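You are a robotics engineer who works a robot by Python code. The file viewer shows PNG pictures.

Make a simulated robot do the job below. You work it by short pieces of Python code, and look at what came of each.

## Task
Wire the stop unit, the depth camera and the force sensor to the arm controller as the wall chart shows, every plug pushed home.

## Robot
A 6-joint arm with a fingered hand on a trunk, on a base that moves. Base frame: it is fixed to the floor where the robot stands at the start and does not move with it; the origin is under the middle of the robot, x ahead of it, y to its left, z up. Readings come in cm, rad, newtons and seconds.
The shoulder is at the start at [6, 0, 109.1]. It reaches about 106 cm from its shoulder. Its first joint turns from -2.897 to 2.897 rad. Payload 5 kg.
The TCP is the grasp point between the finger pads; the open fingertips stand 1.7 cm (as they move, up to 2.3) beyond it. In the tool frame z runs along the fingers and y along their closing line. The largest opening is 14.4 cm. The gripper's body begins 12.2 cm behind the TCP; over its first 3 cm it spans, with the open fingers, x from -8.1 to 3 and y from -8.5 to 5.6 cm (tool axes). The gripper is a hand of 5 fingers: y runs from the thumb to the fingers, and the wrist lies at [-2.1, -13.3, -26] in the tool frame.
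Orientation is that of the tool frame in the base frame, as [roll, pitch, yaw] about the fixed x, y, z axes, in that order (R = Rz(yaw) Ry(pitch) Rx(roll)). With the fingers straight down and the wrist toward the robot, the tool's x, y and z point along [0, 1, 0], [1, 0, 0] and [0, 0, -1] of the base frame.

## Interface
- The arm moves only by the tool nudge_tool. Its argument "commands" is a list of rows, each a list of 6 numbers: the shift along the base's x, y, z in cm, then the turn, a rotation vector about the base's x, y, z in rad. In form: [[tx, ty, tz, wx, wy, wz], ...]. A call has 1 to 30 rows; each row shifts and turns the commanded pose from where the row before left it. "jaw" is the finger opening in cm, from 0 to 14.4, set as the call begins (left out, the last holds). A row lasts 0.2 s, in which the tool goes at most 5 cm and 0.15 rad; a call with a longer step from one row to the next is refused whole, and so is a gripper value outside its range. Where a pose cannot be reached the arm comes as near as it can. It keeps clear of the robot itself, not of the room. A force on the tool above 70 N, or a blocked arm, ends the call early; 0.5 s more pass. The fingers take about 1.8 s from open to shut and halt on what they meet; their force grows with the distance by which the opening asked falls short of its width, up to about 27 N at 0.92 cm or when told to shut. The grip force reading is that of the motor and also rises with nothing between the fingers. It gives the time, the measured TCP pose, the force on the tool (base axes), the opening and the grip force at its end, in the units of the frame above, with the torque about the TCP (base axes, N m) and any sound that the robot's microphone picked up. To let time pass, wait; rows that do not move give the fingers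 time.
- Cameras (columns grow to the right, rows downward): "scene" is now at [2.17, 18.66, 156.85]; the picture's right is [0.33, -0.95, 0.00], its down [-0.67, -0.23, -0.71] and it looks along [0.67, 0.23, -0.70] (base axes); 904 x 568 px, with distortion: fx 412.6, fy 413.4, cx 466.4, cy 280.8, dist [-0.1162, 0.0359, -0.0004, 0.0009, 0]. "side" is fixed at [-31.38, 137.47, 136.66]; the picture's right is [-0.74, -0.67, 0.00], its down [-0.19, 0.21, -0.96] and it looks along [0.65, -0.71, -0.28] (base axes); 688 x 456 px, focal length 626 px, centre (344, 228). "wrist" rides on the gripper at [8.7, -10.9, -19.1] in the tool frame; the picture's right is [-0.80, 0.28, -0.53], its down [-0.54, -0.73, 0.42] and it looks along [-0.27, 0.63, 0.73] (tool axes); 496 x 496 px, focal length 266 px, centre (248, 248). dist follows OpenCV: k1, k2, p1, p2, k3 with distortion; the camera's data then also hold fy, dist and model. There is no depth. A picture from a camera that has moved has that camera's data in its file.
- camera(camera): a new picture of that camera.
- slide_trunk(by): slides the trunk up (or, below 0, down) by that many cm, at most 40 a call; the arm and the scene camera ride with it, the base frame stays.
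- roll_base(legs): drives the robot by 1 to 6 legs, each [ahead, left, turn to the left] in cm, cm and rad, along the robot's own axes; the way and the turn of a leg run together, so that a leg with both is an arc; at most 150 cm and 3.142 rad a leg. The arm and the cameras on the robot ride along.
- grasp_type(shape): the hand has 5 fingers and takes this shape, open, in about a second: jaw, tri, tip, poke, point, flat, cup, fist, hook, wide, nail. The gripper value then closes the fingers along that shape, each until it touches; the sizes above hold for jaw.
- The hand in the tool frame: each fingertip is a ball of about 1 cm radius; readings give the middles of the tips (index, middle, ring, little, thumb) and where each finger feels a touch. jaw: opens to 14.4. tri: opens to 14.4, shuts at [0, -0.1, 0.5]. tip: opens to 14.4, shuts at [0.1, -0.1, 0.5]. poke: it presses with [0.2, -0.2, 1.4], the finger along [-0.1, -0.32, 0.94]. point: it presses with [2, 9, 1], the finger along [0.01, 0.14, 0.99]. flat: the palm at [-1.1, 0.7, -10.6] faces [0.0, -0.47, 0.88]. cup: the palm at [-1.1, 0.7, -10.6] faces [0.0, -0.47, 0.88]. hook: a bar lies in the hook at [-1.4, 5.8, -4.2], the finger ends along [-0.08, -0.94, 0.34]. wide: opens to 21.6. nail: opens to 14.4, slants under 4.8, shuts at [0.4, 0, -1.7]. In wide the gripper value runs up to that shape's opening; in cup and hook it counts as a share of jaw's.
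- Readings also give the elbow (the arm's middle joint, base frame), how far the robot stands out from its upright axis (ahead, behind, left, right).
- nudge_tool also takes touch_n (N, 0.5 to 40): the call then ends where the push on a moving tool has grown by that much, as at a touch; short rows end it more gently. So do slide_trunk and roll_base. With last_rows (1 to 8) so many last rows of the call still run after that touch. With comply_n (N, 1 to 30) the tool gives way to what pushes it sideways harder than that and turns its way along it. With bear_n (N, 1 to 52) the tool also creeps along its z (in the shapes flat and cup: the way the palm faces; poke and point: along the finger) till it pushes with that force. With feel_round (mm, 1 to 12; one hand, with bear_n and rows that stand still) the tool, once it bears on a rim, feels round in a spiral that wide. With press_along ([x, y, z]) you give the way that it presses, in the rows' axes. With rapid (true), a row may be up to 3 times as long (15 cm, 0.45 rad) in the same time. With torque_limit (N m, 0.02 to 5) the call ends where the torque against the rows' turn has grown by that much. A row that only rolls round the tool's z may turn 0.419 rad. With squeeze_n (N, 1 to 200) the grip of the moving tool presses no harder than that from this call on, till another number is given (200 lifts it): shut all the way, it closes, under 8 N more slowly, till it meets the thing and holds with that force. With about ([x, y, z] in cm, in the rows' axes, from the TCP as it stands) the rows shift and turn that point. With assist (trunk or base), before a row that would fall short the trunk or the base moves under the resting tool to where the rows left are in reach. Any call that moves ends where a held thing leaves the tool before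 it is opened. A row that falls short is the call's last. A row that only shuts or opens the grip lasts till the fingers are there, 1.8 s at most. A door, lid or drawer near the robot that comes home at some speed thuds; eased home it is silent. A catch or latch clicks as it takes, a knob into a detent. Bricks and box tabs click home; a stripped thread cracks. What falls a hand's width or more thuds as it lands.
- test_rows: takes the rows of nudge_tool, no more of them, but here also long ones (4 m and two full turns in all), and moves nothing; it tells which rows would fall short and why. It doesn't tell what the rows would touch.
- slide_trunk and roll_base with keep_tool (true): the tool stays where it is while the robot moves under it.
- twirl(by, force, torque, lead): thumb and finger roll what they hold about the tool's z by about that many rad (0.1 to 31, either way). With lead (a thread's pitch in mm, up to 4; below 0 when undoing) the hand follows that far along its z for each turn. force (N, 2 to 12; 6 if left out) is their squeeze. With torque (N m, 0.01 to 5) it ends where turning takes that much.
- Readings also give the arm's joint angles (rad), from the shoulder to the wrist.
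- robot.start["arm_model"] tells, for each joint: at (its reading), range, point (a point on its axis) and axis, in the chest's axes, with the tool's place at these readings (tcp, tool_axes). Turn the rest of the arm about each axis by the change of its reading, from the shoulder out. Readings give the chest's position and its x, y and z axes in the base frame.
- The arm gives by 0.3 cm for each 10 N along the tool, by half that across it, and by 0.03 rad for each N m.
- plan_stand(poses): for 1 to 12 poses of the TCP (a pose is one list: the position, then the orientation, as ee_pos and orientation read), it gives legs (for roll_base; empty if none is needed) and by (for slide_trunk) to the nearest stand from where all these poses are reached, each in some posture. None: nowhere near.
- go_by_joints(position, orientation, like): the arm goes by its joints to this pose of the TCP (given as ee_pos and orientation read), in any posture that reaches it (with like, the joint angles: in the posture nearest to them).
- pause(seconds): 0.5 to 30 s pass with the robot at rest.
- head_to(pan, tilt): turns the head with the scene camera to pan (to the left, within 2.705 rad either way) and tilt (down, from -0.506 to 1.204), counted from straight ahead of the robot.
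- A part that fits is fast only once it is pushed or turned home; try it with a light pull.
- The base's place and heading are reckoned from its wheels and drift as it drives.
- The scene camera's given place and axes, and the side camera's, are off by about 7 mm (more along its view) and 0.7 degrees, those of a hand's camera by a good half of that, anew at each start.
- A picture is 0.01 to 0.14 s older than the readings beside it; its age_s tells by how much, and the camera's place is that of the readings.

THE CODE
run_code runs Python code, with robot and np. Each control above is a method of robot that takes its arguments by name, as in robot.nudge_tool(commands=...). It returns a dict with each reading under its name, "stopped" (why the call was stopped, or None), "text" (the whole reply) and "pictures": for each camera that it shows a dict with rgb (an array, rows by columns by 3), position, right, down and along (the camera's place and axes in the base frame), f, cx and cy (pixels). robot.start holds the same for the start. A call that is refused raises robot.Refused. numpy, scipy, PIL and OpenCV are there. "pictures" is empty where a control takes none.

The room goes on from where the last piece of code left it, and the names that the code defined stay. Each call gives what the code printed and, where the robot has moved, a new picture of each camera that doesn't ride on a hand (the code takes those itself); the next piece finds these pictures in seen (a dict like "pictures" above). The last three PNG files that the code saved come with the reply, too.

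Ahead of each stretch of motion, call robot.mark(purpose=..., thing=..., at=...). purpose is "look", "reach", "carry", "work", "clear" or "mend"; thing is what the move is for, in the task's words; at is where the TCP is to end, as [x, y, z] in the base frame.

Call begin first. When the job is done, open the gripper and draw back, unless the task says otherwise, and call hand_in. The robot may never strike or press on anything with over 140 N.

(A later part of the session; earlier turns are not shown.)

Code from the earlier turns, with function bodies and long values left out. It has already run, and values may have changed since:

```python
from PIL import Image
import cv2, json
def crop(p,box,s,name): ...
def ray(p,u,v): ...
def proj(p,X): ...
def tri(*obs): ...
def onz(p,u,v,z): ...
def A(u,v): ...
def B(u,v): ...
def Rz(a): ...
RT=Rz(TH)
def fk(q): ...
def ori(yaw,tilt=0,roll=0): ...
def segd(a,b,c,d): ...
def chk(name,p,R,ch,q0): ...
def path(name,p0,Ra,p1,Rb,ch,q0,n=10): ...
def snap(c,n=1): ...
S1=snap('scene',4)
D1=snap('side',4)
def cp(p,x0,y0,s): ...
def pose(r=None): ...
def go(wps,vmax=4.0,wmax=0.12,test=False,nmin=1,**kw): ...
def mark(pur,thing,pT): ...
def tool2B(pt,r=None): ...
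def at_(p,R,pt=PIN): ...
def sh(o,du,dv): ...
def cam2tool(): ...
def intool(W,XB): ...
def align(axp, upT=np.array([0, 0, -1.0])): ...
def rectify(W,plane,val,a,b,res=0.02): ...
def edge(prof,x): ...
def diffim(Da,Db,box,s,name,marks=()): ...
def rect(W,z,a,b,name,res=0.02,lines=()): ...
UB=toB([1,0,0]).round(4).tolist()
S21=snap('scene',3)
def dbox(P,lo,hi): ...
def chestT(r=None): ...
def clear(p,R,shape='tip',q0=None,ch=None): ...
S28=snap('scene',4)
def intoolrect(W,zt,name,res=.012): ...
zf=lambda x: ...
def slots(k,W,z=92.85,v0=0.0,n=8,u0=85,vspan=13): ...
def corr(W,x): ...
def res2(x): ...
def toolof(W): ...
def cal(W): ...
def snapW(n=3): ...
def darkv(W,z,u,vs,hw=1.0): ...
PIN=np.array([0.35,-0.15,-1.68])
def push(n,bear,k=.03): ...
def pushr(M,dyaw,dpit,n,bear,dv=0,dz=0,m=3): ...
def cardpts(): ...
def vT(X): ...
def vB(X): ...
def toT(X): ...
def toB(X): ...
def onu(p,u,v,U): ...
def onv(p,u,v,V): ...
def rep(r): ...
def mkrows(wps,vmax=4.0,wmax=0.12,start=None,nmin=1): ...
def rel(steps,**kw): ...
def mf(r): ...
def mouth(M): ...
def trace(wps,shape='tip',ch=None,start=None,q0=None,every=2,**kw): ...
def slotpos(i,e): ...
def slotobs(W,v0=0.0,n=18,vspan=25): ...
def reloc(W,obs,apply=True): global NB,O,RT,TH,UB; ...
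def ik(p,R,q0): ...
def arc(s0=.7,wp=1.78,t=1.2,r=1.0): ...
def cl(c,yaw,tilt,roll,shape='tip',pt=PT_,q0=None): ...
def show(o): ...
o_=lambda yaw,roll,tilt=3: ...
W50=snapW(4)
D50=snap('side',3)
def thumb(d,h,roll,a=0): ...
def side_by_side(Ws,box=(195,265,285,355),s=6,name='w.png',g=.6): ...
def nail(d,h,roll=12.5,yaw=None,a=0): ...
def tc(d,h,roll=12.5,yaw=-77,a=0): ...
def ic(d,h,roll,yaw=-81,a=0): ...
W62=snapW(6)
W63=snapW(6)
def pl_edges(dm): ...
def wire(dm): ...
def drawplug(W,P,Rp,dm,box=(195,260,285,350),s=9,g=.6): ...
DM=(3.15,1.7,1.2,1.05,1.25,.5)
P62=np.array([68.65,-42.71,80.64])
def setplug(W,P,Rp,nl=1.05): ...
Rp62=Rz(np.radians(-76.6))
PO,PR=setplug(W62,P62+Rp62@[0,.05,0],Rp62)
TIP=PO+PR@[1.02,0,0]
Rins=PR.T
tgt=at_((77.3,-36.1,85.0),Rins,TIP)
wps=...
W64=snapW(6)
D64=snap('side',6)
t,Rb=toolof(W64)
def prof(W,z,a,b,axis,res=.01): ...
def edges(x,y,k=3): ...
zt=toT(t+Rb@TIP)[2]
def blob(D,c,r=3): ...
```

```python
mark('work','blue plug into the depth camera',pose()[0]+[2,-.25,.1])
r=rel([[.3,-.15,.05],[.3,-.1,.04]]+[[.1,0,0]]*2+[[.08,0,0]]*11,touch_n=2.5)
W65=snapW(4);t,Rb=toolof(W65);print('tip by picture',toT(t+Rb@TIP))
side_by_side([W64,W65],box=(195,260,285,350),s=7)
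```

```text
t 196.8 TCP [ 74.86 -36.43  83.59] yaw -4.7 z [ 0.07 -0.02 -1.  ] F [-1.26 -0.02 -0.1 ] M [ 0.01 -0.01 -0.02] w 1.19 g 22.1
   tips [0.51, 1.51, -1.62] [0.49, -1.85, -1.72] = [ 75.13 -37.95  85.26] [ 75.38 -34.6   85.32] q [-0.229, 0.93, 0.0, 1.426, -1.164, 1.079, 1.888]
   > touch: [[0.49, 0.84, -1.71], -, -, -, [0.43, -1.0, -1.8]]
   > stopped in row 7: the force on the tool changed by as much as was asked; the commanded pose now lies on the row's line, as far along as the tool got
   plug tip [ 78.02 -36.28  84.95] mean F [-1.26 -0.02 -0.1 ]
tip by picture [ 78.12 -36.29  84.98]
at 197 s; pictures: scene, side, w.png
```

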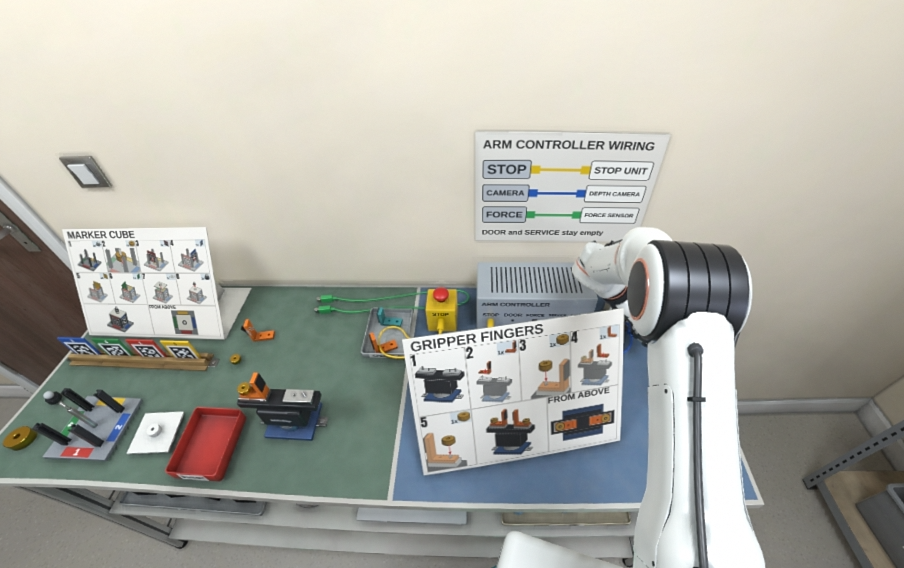

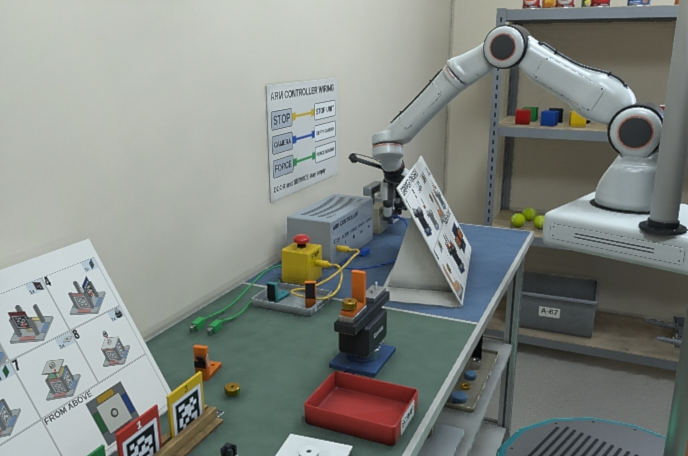

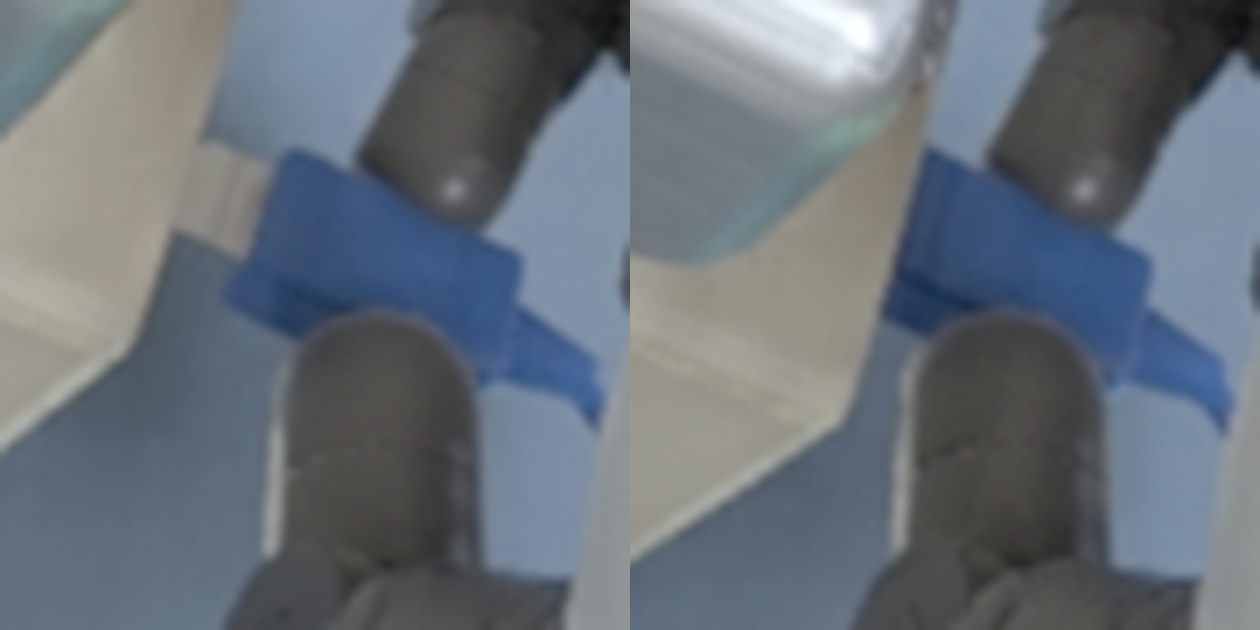

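```python
r=rel([[0,0,0]]*6,bear_n=4,press_along=UB)
W66=snapW(4);t,Rb=toolof(W66);print('tip by picture',toT(t+Rb@TIP),mouth(toT(t+Rb@TIP)))
side_by_side([W65,W66],box=(195,260,285,350),s=7)
```

```text
t 198.2 TCP [ 74.88 -36.45  83.57] yaw -4.9 z [ 0.07 -0.02 -1.  ] F [-4.34  0.22  0.2 ] M [ 0.05 -0.08 -0.02] w 1.19 g 22.1
   tips [0.51, 1.51, -1.62] [0.49, -1.85, -1.72] = [ 75.15 -37.97  85.24] [ 75.41 -34.62  85.3 ] q [-0.227, 0.932, 0.0, 1.424, -1.164, 1.08, 1.888]
   > touch: [[0.55, 0.79, -1.66], -, -, -, [0.38, -1.03, -1.76]]
   plug tip [ 78.05 -36.31  84.92] mean F [-3.56  0.31  0.33]
tip by picture [ 78.14 -36.31  84.96] (array([-4.34,  0.22,  0.2 ]), array([ 0.05, -0.01, -0.03]))
at 198 s; pictures: scene, side, w.png
```

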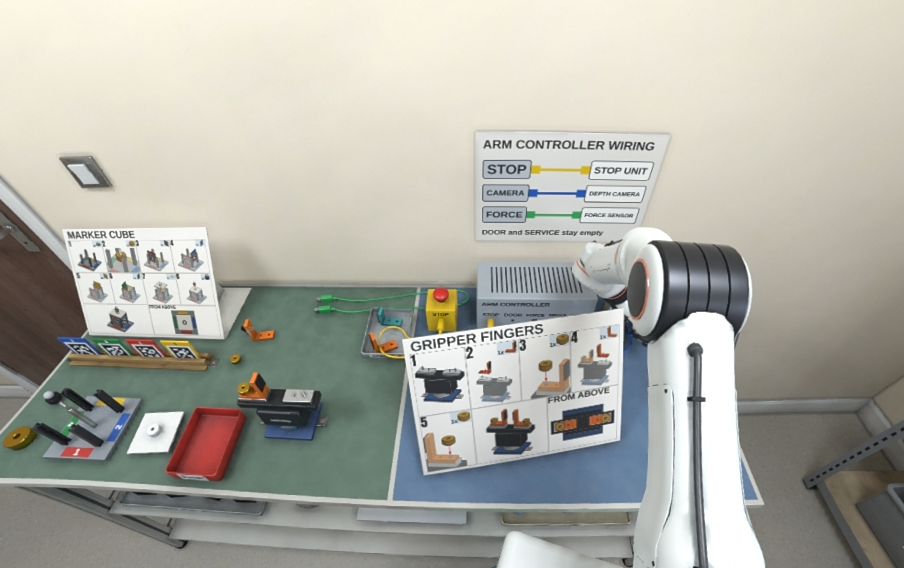

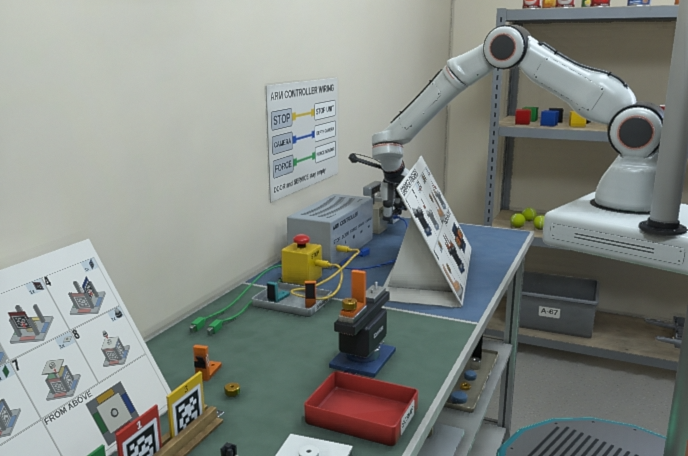

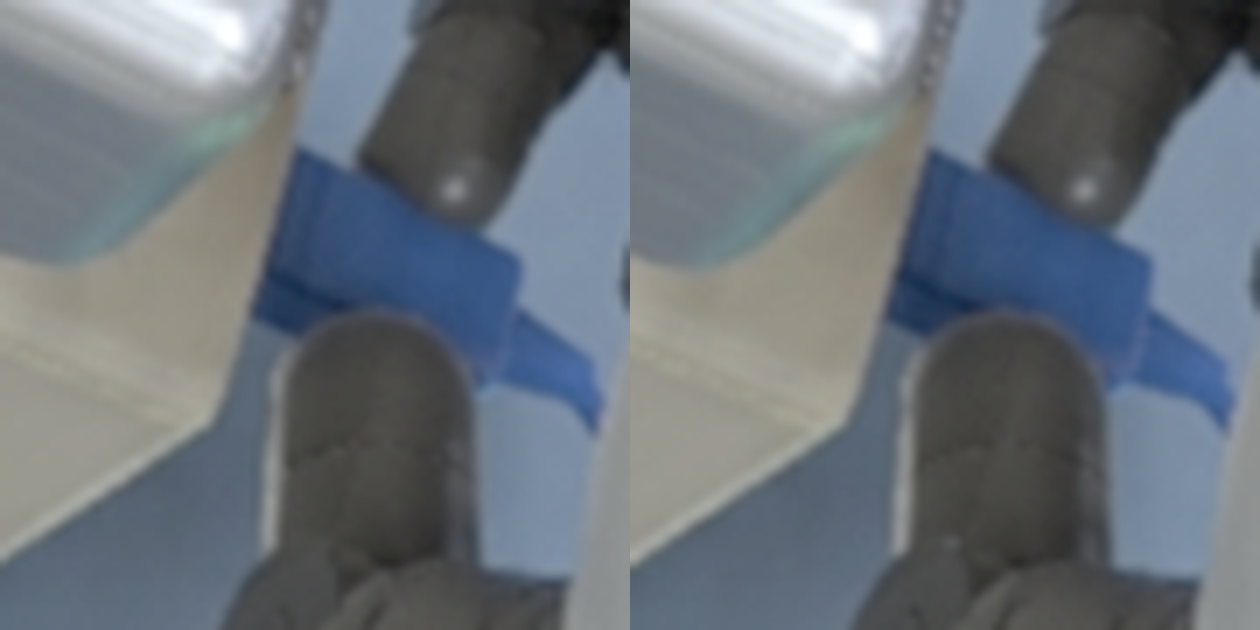

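```python
D66=snap('side',16)
t,Rb=toolof(W66)
def plugpt(x,y=0,z=0): return t+Rb@(PO+PR@[x,y,z])
anchor=np.array([383.47,215.64])-proj(D66,toB([78.15,-36.38,84.97]))
marks=[proj(D66,plugpt(x))+anchor for x in (1.02,-3.15,-4.5)]+[proj(D66,plugpt(-3.15,y,z))+anchor for y in (-.85,.85) for z in (-.6,.6)]
print(np.round(marks,2))
def ov(Dx,box,s,marks,name,g=1.5):
    x0,y0,x1,y1=box;im=cv2.resize(np.clip(Dx['rgb'][y0:y1,x0:x1]*g,0,255).astype(np.uint8),None,fx=s,fy=s,interpolation=cv2.INTER_CUBIC)
    for m in marks: cv2.drawMarker(im,(int((m[0]+.5-x0)*s),int((m[1]+.5-y0)*s)),(255,0,0),0,10,1)
    if name: Image.fromarray(im).save(name)
    return im
ov(D66,(375,203,413,230),28,marks,'d.png',1.9)
```

```text
[[383.42 215.72]
 [396.05 217.27]
 [400.18 217.78]
 [396.93 218.47]
 [397.04 214.74]
 [395.04 219.82]
 [395.16 216.06]]
at 198 s; pictures: d.png
```

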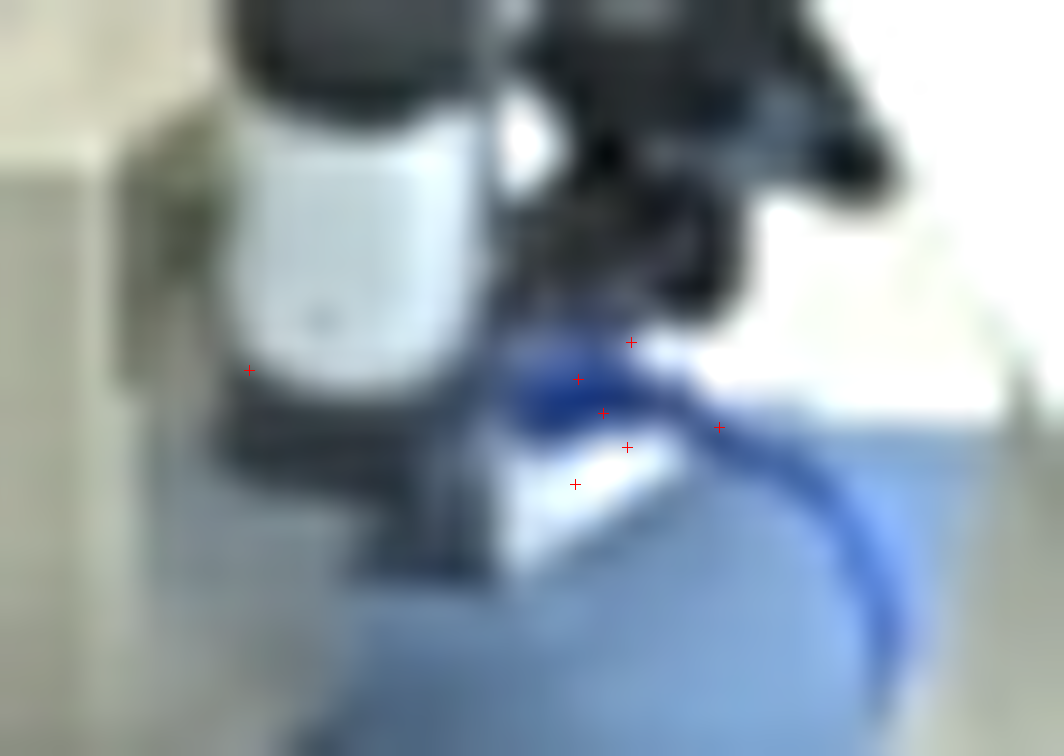

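```python
box=(388,208,410,226);s=40
x0,y0,x1,y1=box
rgb=D66['rgb'][y0:y1,x0:x1].astype(float)
lin=(rgb/255)**2.2
bl=(lin[...,2]-0.5*(lin[...,0]+lin[...,1]));
im1=cv2.resize(np.clip(rgb*1.15,0,255).astype(np.uint8),None,fx=s,fy=s,interpolation=cv2.INTER_CUBIC)
b2=(rgb[...,2]-.5*(rgb[...,0]+rgb[...,1]))
im2=cv2.resize(np.clip(b2*5,0,255).astype(np.uint8),None,fx=s,fy=s,interpolation=cv2.INTER_CUBIC);im2=np.stack([im2]*3,-1)
E=list(wire(DM))+[np.array([[-3.15,0,z],[-4.5,0,z*.65]]) for z in (.42,-.42)]
for im in (im1,im2):
    for e in E:
        uv=(np.array([proj(D66,plugpt(*q)) for q in e])+anchor+.5-box[:2])*s
        cv2.line(im,tuple(uv[0].astype(int)),tuple(uv[1].astype(int)),(255,60,0),1,cv2.LINE_AA)
Image.fromarray(np.concatenate([im1,im2],1)).save('d.png')
m=[proj(D1,toB([78.15,v,z]))+anchor for v in (-32.58,-36.38,-40.18) for z in (80.04,84.97,88.35)]
ov(D1,(370,198,398,236),26,m,'d2.png',1.4)
```

```text
at 198 s; pictures: d.png, d2.png
```

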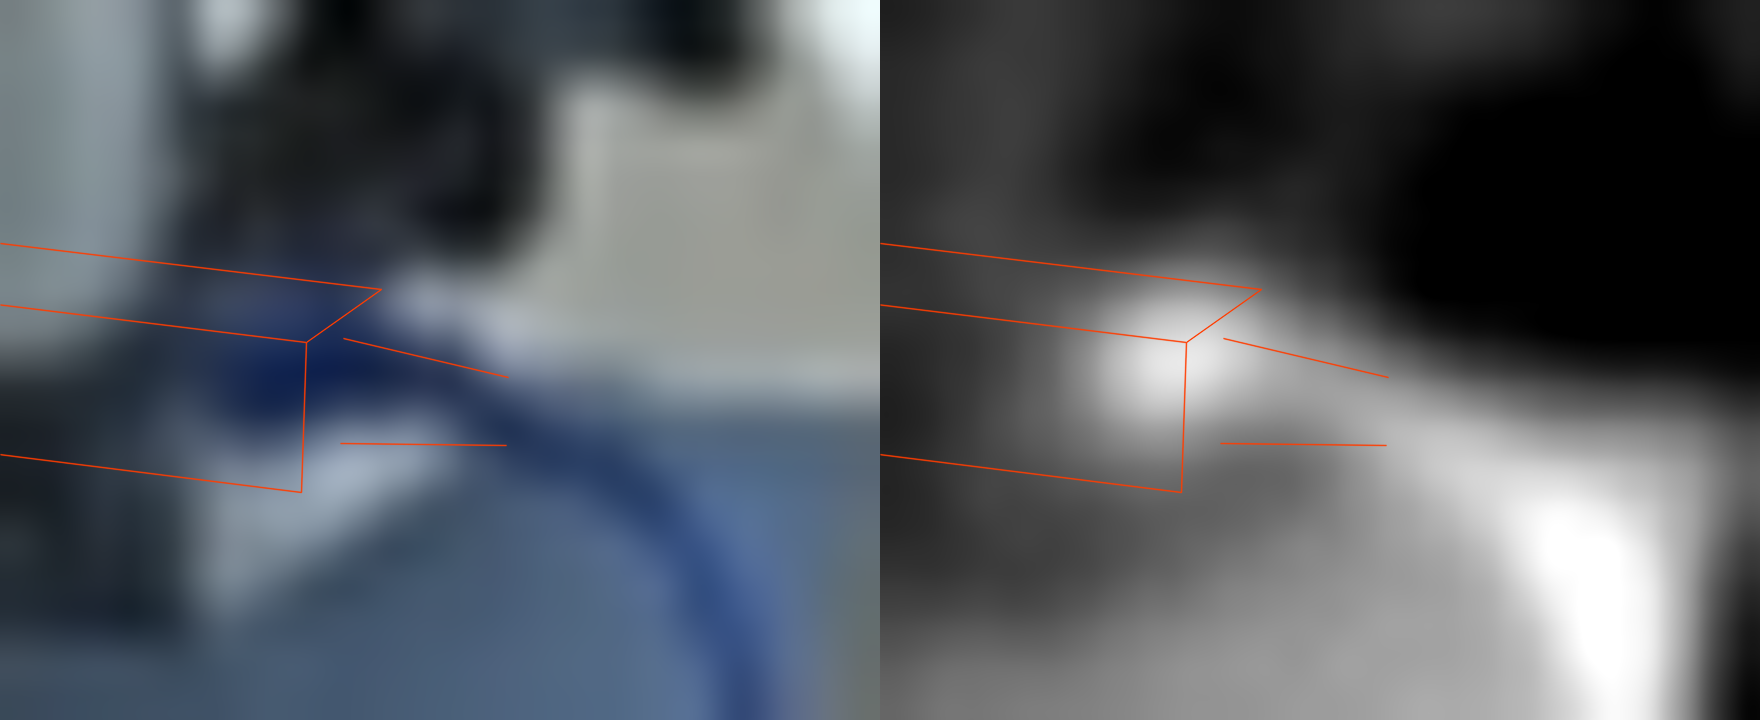

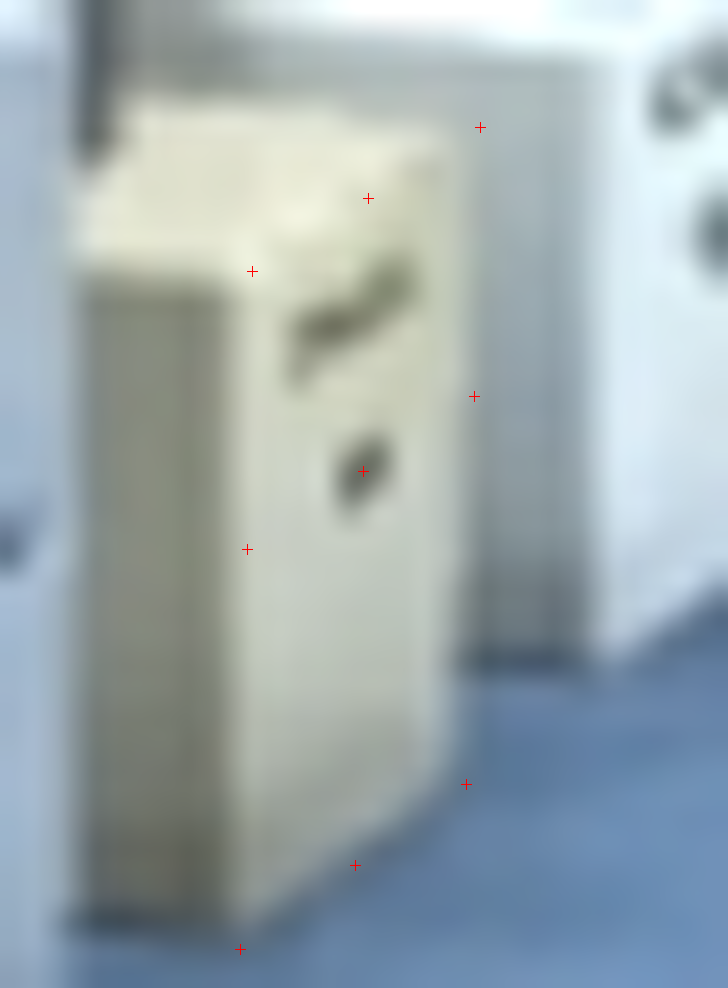

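```python
r=rel([[0,-.015,-.06]]*5+[[0,0,0]]*4,bear_n=3,press_along=UB)
W67=snapW(4);t,Rb=toolof(W67);print('tip by picture',toT(t+Rb@TIP),mouth(toT(t+Rb@TIP)))
side_by_side([W66,W67],box=(195,260,285,350),s=7)
```

```text
t 200.2 TCP [ 75.01 -36.32  83.25] yaw -4.7 z [ 0.07 -0.02 -1.  ] F [-4.43  0.25  1.1 ] M [ 0.05 -0.04 -0.02] w 1.19 g 21.9
   tips [0.51, 1.51, -1.62] [0.49, -1.85, -1.72] = [ 75.29 -37.83  84.92] [ 75.53 -34.48  84.98] q [-0.227, 0.937, 0.0, 1.424, -1.166, 1.075, 1.892]
   > touch: [[0.48, 0.77, -1.65], -, -, -, [0.43, -1.01, -1.76]]
   plug tip [ 78.18 -36.16  84.6 ] mean F [-3.38 -0.26  0.66]
tip by picture [ 78.02 -36.47  84.68] (array([-4.43,  0.25,  1.1 ]), array([ 0.06,  0.06, -0.02]))
at 200 s; pictures: scene, side, w.png
```

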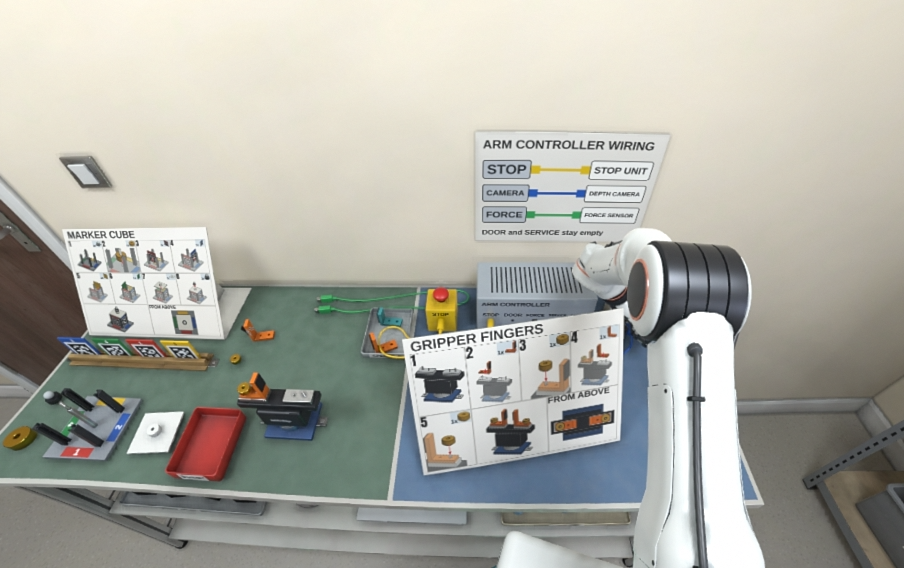

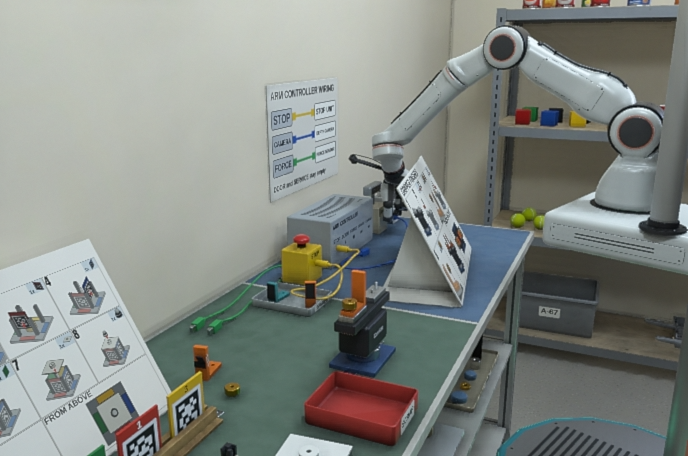

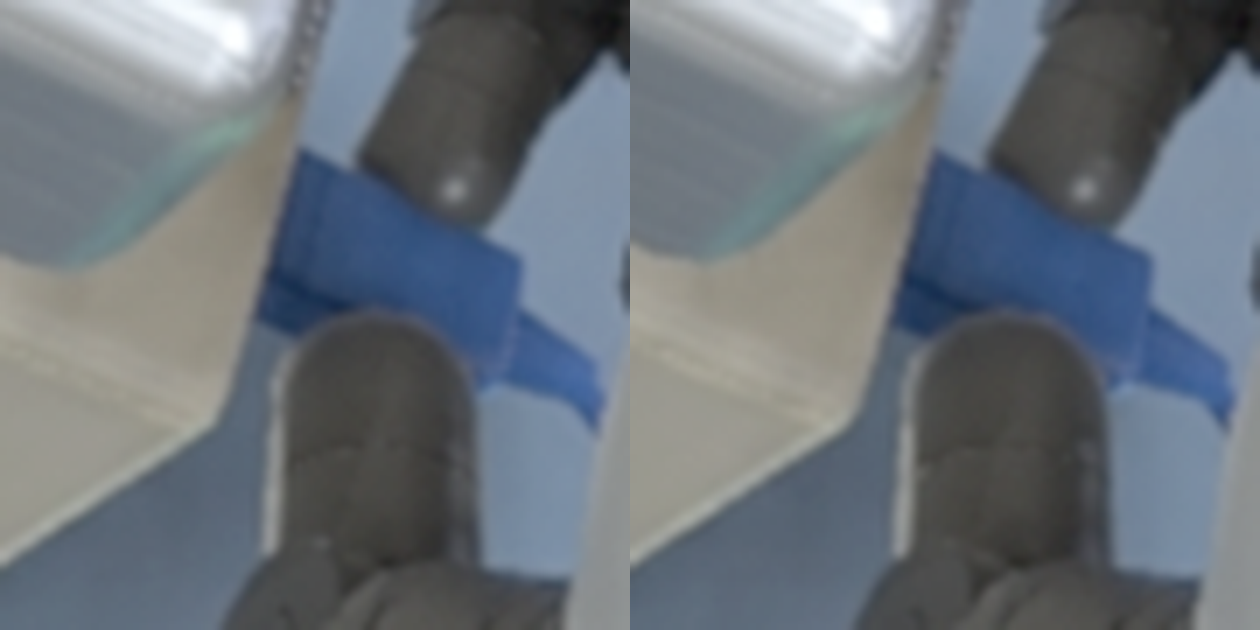

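```python
def sidecheck(Dx,W,anchor,box,DMx,s=40,name='d.png',boot=(1.35,.42)):
    t,Rb=toolof(W);x0,y0,x1,y1=box
    rgb=Dx['rgb'][y0:y1,x0:x1].astype(float)
    im=cv2.resize(np.clip(rgb*1.15,0,255).astype(np.uint8),None,fx=s,fy=s,interpolation=cv2.INTER_CUBIC)
    E=list(wire(DMx))+[np.array([[-DMx[0],0,z],[-DMx[0]-boot[0],0,z*.65]]) for z in (boot[1],-boot[1])]
    for e in E:
        uv=(np.array([proj(Dx,t+Rb@(PO+PR@q)) for q in e])+anchor+.5-box[:2])*s
        cv2.line(im,tuple(uv[0].astype(int)),tuple(uv[1].astype(int)),(255,60,0),1,cv2.LINE_AA)
    if name: Image.fromarray(im).save(name)
    return im
D67=snap('side',16)
sidecheck(D67,W67,anchor,(378,206,410,226),DM)
for nm,Wx in [('64',W64),('66',W66),('67',W67)]:
    t,Rb=toolof(Wx);tp=toT(t+Rb@TIP)
    print(nm,tp,'L',edges(*prof(Wx,88.35,(78.5,79.3),(-33.2,-32),'v'),2),'Lb',edges(*prof(Wx,80.04,(79,82),(-33.4,-31.8),'v'),1),'F',edges(*prof(Wx,88.35,(77.5,78.5),(-33.7,-33),'u'),1))
rect(W67,88.35,(72,83),(-43,-29),'r.png',res=0.015)
```

```text
64 [ 77.16 -36.12  84.93] L [(-32.63, 1.8), (-32.43, 2.3)] Lb [(-32.6, 3.7)] F [(78.04, 9.4)]
66 [ 78.14 -36.31  84.96] L [(-32.53, 1.4), (-32.33, 1.4)] Lb [(-32.51, 3.9)] F [(78.08, 6.4)]
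67 [ 78.02 -36.47  84.68] L [(-32.61, 1.4), (-32.42, 1.5)] Lb [(-32.6, 3.8)] F [(78.0, 7.3)]
at 200 s; pictures: d.png, r.png
```

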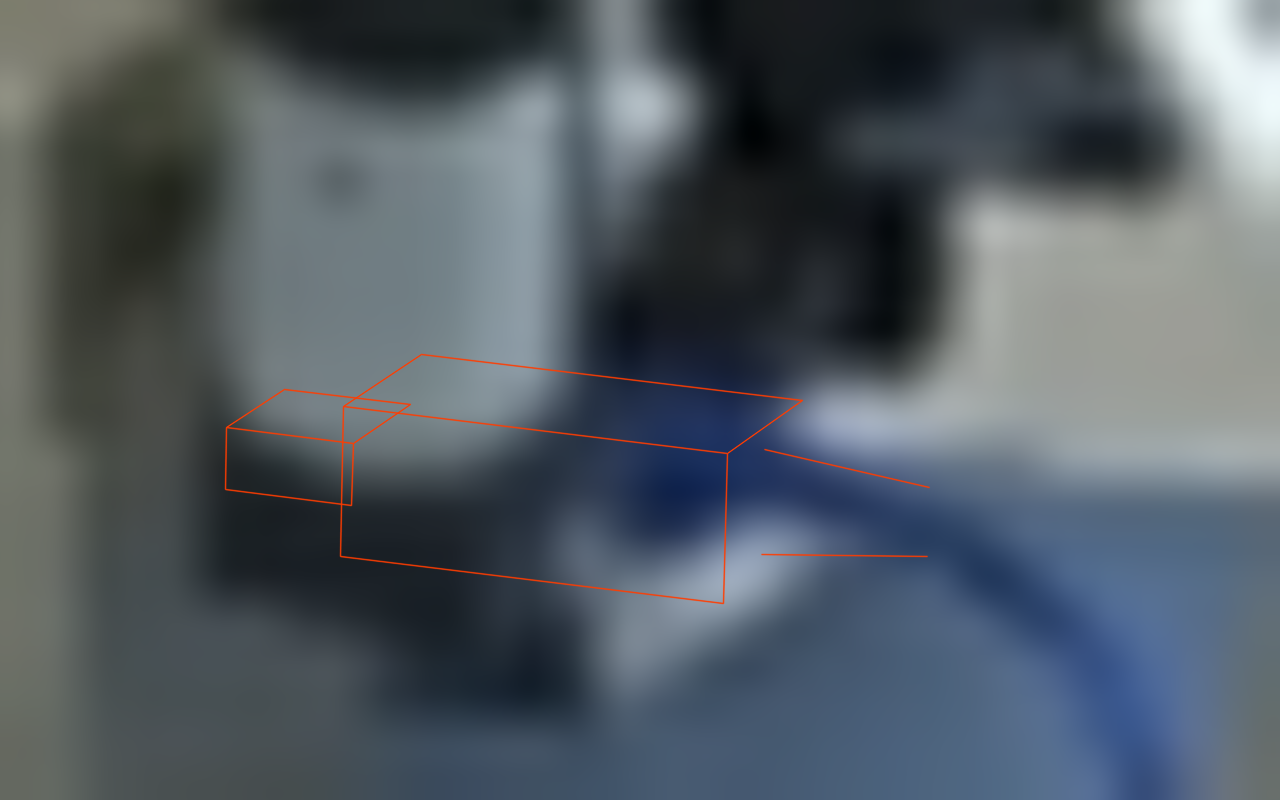

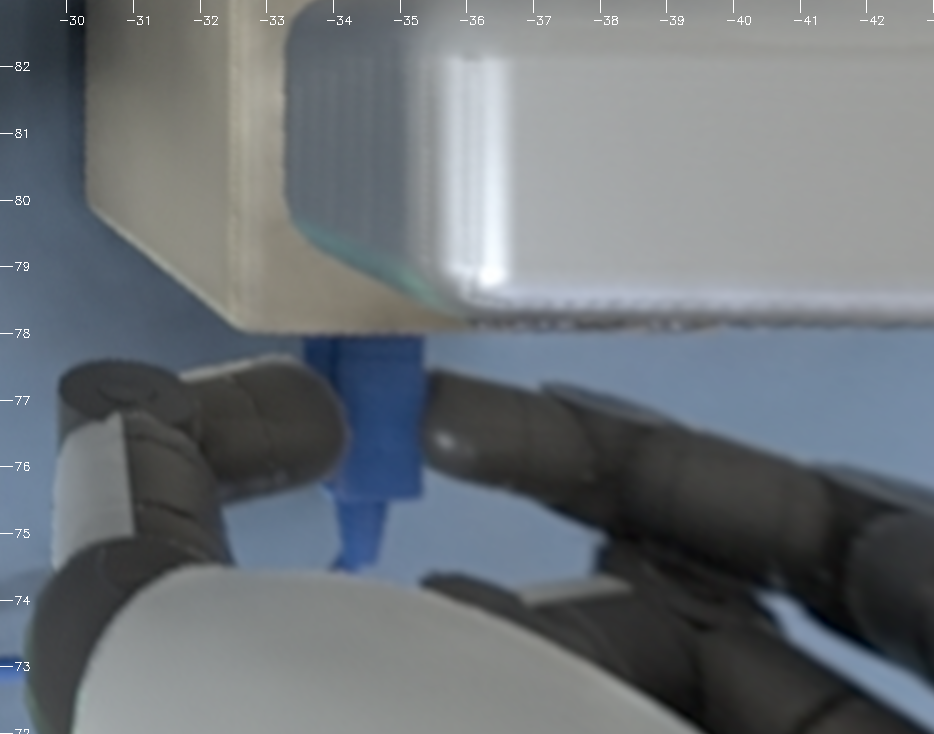

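```python
r=rel([[0,0,0]]*3,bear_n=6,press_along=UB,feel_round=6)
W68=snapW(4);t,Rb=toolof(W68);print('tip by picture',toT(t+Rb@TIP),mouth(toT(t+Rb@TIP)))
print('Lb',edges(*prof(W68,80.04,(79,82),(-33.4,-31.8),'v'),1),'F',edges(*prof(W68,88.35,(77.5,78.5),(-33.5,-33),'u'),1))
side_by_side([W67,W68],box=(195,260,285,350),s=7)
```

```text
t 216.6 TCP [ 75.12 -36.75  83.05] yaw -4.8 z [ 0.08 -0.02 -1.  ] F [-6.15  0.8  -0.5 ] M [-0.01 -0.11  0.05] w 1.12 g 21.5
   tips [0.36, 1.5, -1.48] [0.49, -1.85, -1.72] = [ 75.23 -38.24  84.57] [ 75.63 -34.91  84.78] q [-0.222, 0.942, 0.0, 1.422, -1.169, 1.066, 1.906]
   > touch: [[0.47, 0.9, -1.58], -, -, -, [0.47, -0.98, -1.79]]
   > the tool went since the first touch: [0.17, -0.29, -0.26]
   plug tip [ 78.27 -36.6   84.44] mean F [-3.82  0.1   0.13]
tip by picture [ 78.15 -36.66  84.45] (array([-6.15,  0.8 , -0.5 ]), array([-0.  , -0.04,  0.02]))
Lb [(-32.46, 3.8)] F [(78.06, 6.9)]
at 217 s; pictures: scene, side, w.png
```

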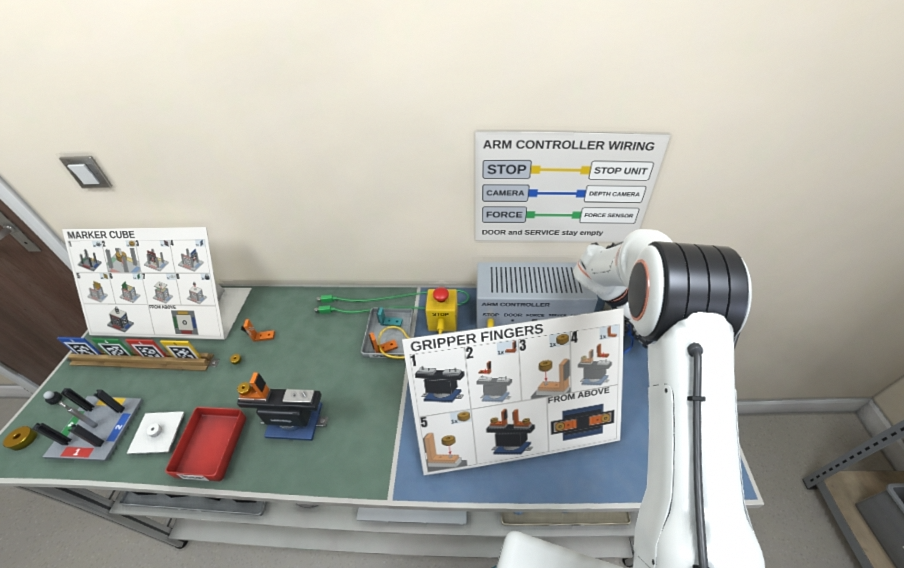

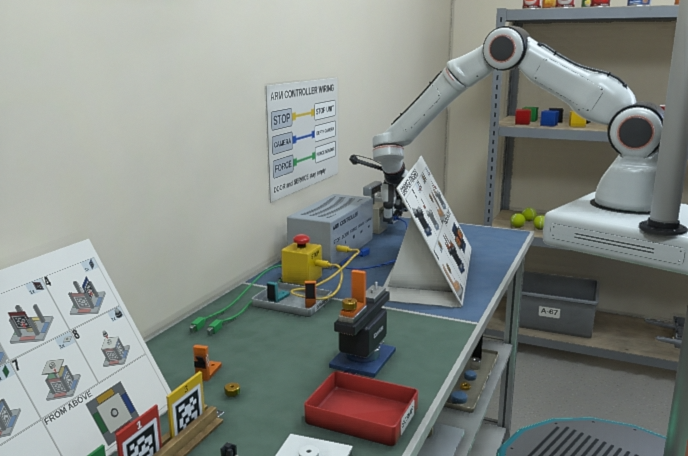

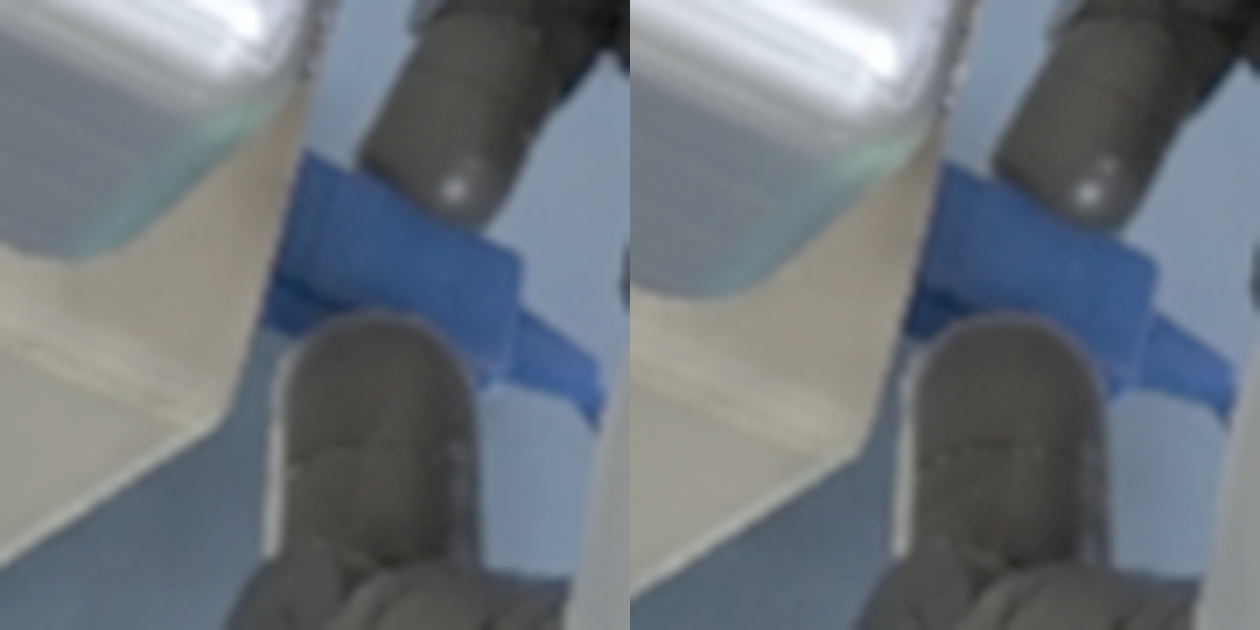

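```python
Ds=[k for k,v in globals().items() if k[0]=='D' and isinstance(v,dict) and 'rgb' in v and v['rgb'].shape[0]==456]
def avgpatch(c,h=7,ref=D1):
    x,y=int(round(c[0])),int(round(c[1]));R_=ref['rgb'][y-h:y+h+1,x-h:x+h+1].astype(float);acc=[]
    for k in Ds:
        P=globals()[k]['rgb'][y-h:y+h+1,x-h:x+h+1].astype(float);g=R_.mean()/P.mean()
        if np.abs(P*g-R_).mean()<3.5: acc.append(P*g)
    return np.mean(acc,0),len(acc),(x-h,y-h)
cs={'DOOR':(345.04,241.67),'FORCE':(353.37,236.19),'SERV':(360.85,231.09),'CAM':(368.36,225.92),'depth':(383.47,215.64),'fs':(397.6,206)}
PT6={};ims=[]
for k,c in cs.items():
    P,n,o=avgpatch(c);PT6[k]=(P,o);print(k,n)
    g=P.mean(2);ims.append(cv2.resize(np.clip((g-g.min())/(np.median(g)*1.15-g.min())*255,0,255).astype(np.uint8),None,fx=20,fy=20,interpolation=cv2.INTER_NEAREST))
    if k in('depth','CAM'): print((g[3:12,4:11]).round().astype(int))
Image.fromarray(np.concatenate(ims,1)).save('d.png')
Image.fromarray(np.concatenate([np.array(Image.fromarray(s_['rgb']).crop(b).resize((600,450),Image.LANCZOS)) for s_,b in [(S1,(560,280,760,430)),(S21,(560,280,760,430)),(S28,(660,250,860,400))]],1)).save('s.png')
for k in ('S1','S21','S28','S29'): print(k,toT(globals()[k]['position']),proj(globals()[k],toB([78.2,-36.3,85])))
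```

```text
DOOR 8
FORCE 10
SERV 14
CAM 11
[[116 115 126 133 131 130 130]
 [129 129 131 132 130 130 129]
 [131 130 132 129 122 130 130]
 [130 131 129 103  96 128 131]
 [130 131 121  70  91 129 131]
 [129 131 127  93 117 132 131]
 [129 130 131 128 130 131 130]
 [129 129 129 130 129 129 129]
 [129 129 129 129 128 128 128]]
depth 18
[[144 118 140 145 143 140 140]
 [147 142 145 145 140 139 140]
 [147 145 145 139 126 140 140]
 [146 146 144 105  86 138 141]
 [145 147 143  81  97 140 141]
 [144 145 142 112 136 143 140]
 [143 143 144 140 142 140 139]
 [144 143 142 141 139 138 140]
 [144 143 141 139 138 138 138]]
fs 27
S1 [  9.74  44.33 165.38] [771.38 317.78]
S21 [ 10.09  44.13 165.38] [771.84 317.73]
S28 [  9.98  44.11 165.39] [771.64 317.66]
S29 [ 10.03  44.06 165.39] [771.61 317.65]
at 217 s; pictures: d.png, s.png
```

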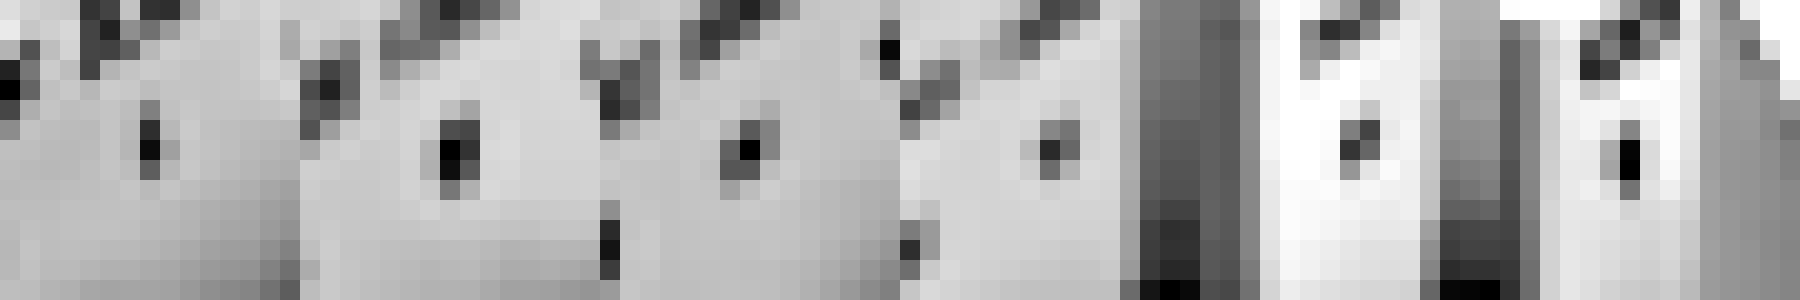

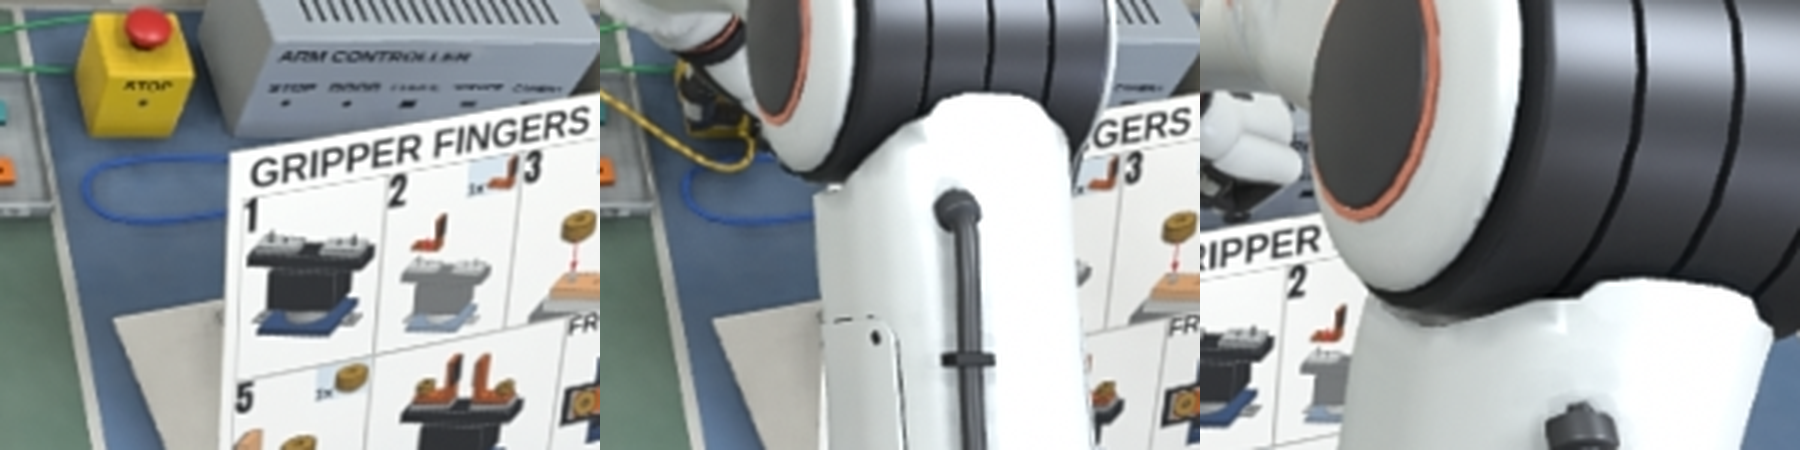

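```python
mark('mend','blue plug into the depth camera',pose()[0]+[-1.3,.35,.6])
r=rel([[-.45,0,0],[-.55,.2,.3],[-.35,.15,.3]])
W69=snapW(10);D69=snap('side',16);t,Rb=toolof(W69);print('tip by picture',toT(t+Rb@TIP))
print('Lb',edges(*prof(W69,80.04,(79,82),(-33.4,-31.8),'v'),1),'F',edges(*prof(W69,88.35,(77.5,78.5),(-39,-36),'u'),1),'R',edges(*prof(W69,88.35,(78.45,78.8),(-40.6,-39.4),'v'),1))
def drawheld(W,DMx=None,PO_=None,PR_=None,**kw):
    t,Rb=toolof(W);return drawplug(W,toT(t+Rb@(PO if PO_ is None else PO_)),RT.T@Rb@(PR if PR_ is None else PR_),DMx or DM,**kw)
Image.fromarray(np.concatenate([drawheld(w,box=(205,265,285,345),s=8) for w in (W63,W64,W69)],1)).save('w.png')
sidecheck(D69,W69,anchor,(378,204,414,226),DM,s=36)
```

```text
t 217.7 TCP [ 73.9  -36.34  83.55] yaw -4.8 z [ 0.08 -0.02 -1.  ] F [ 0.28  0.23 -0.4 ] M [0.02 0.   0.  ] w 1.12 g 21.8
   tips [0.36, 1.5, -1.48] [0.46, -1.92, -1.79] = [ 74.02 -37.84  85.07] [ 74.38 -34.43  85.34] q [-0.227, 0.902, 0.0, 1.48, -1.176, 1.052, 1.932]
   > touch: [[0.36, 0.76, -1.58], -, -, -, [0.47, -0.99, -1.83]]
   plug tip [ 77.06 -36.19  84.94] mean F [ 0.28  0.23 -0.4 ]
tip by picture [ 77.18 -36.27  85.  ]
Lb [(-32.48, 3.9)] F [(78.19, 2.8)] R [(-39.84, 2.0)]
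at 218 s; pictures: scene, side, w.png, d.png
```

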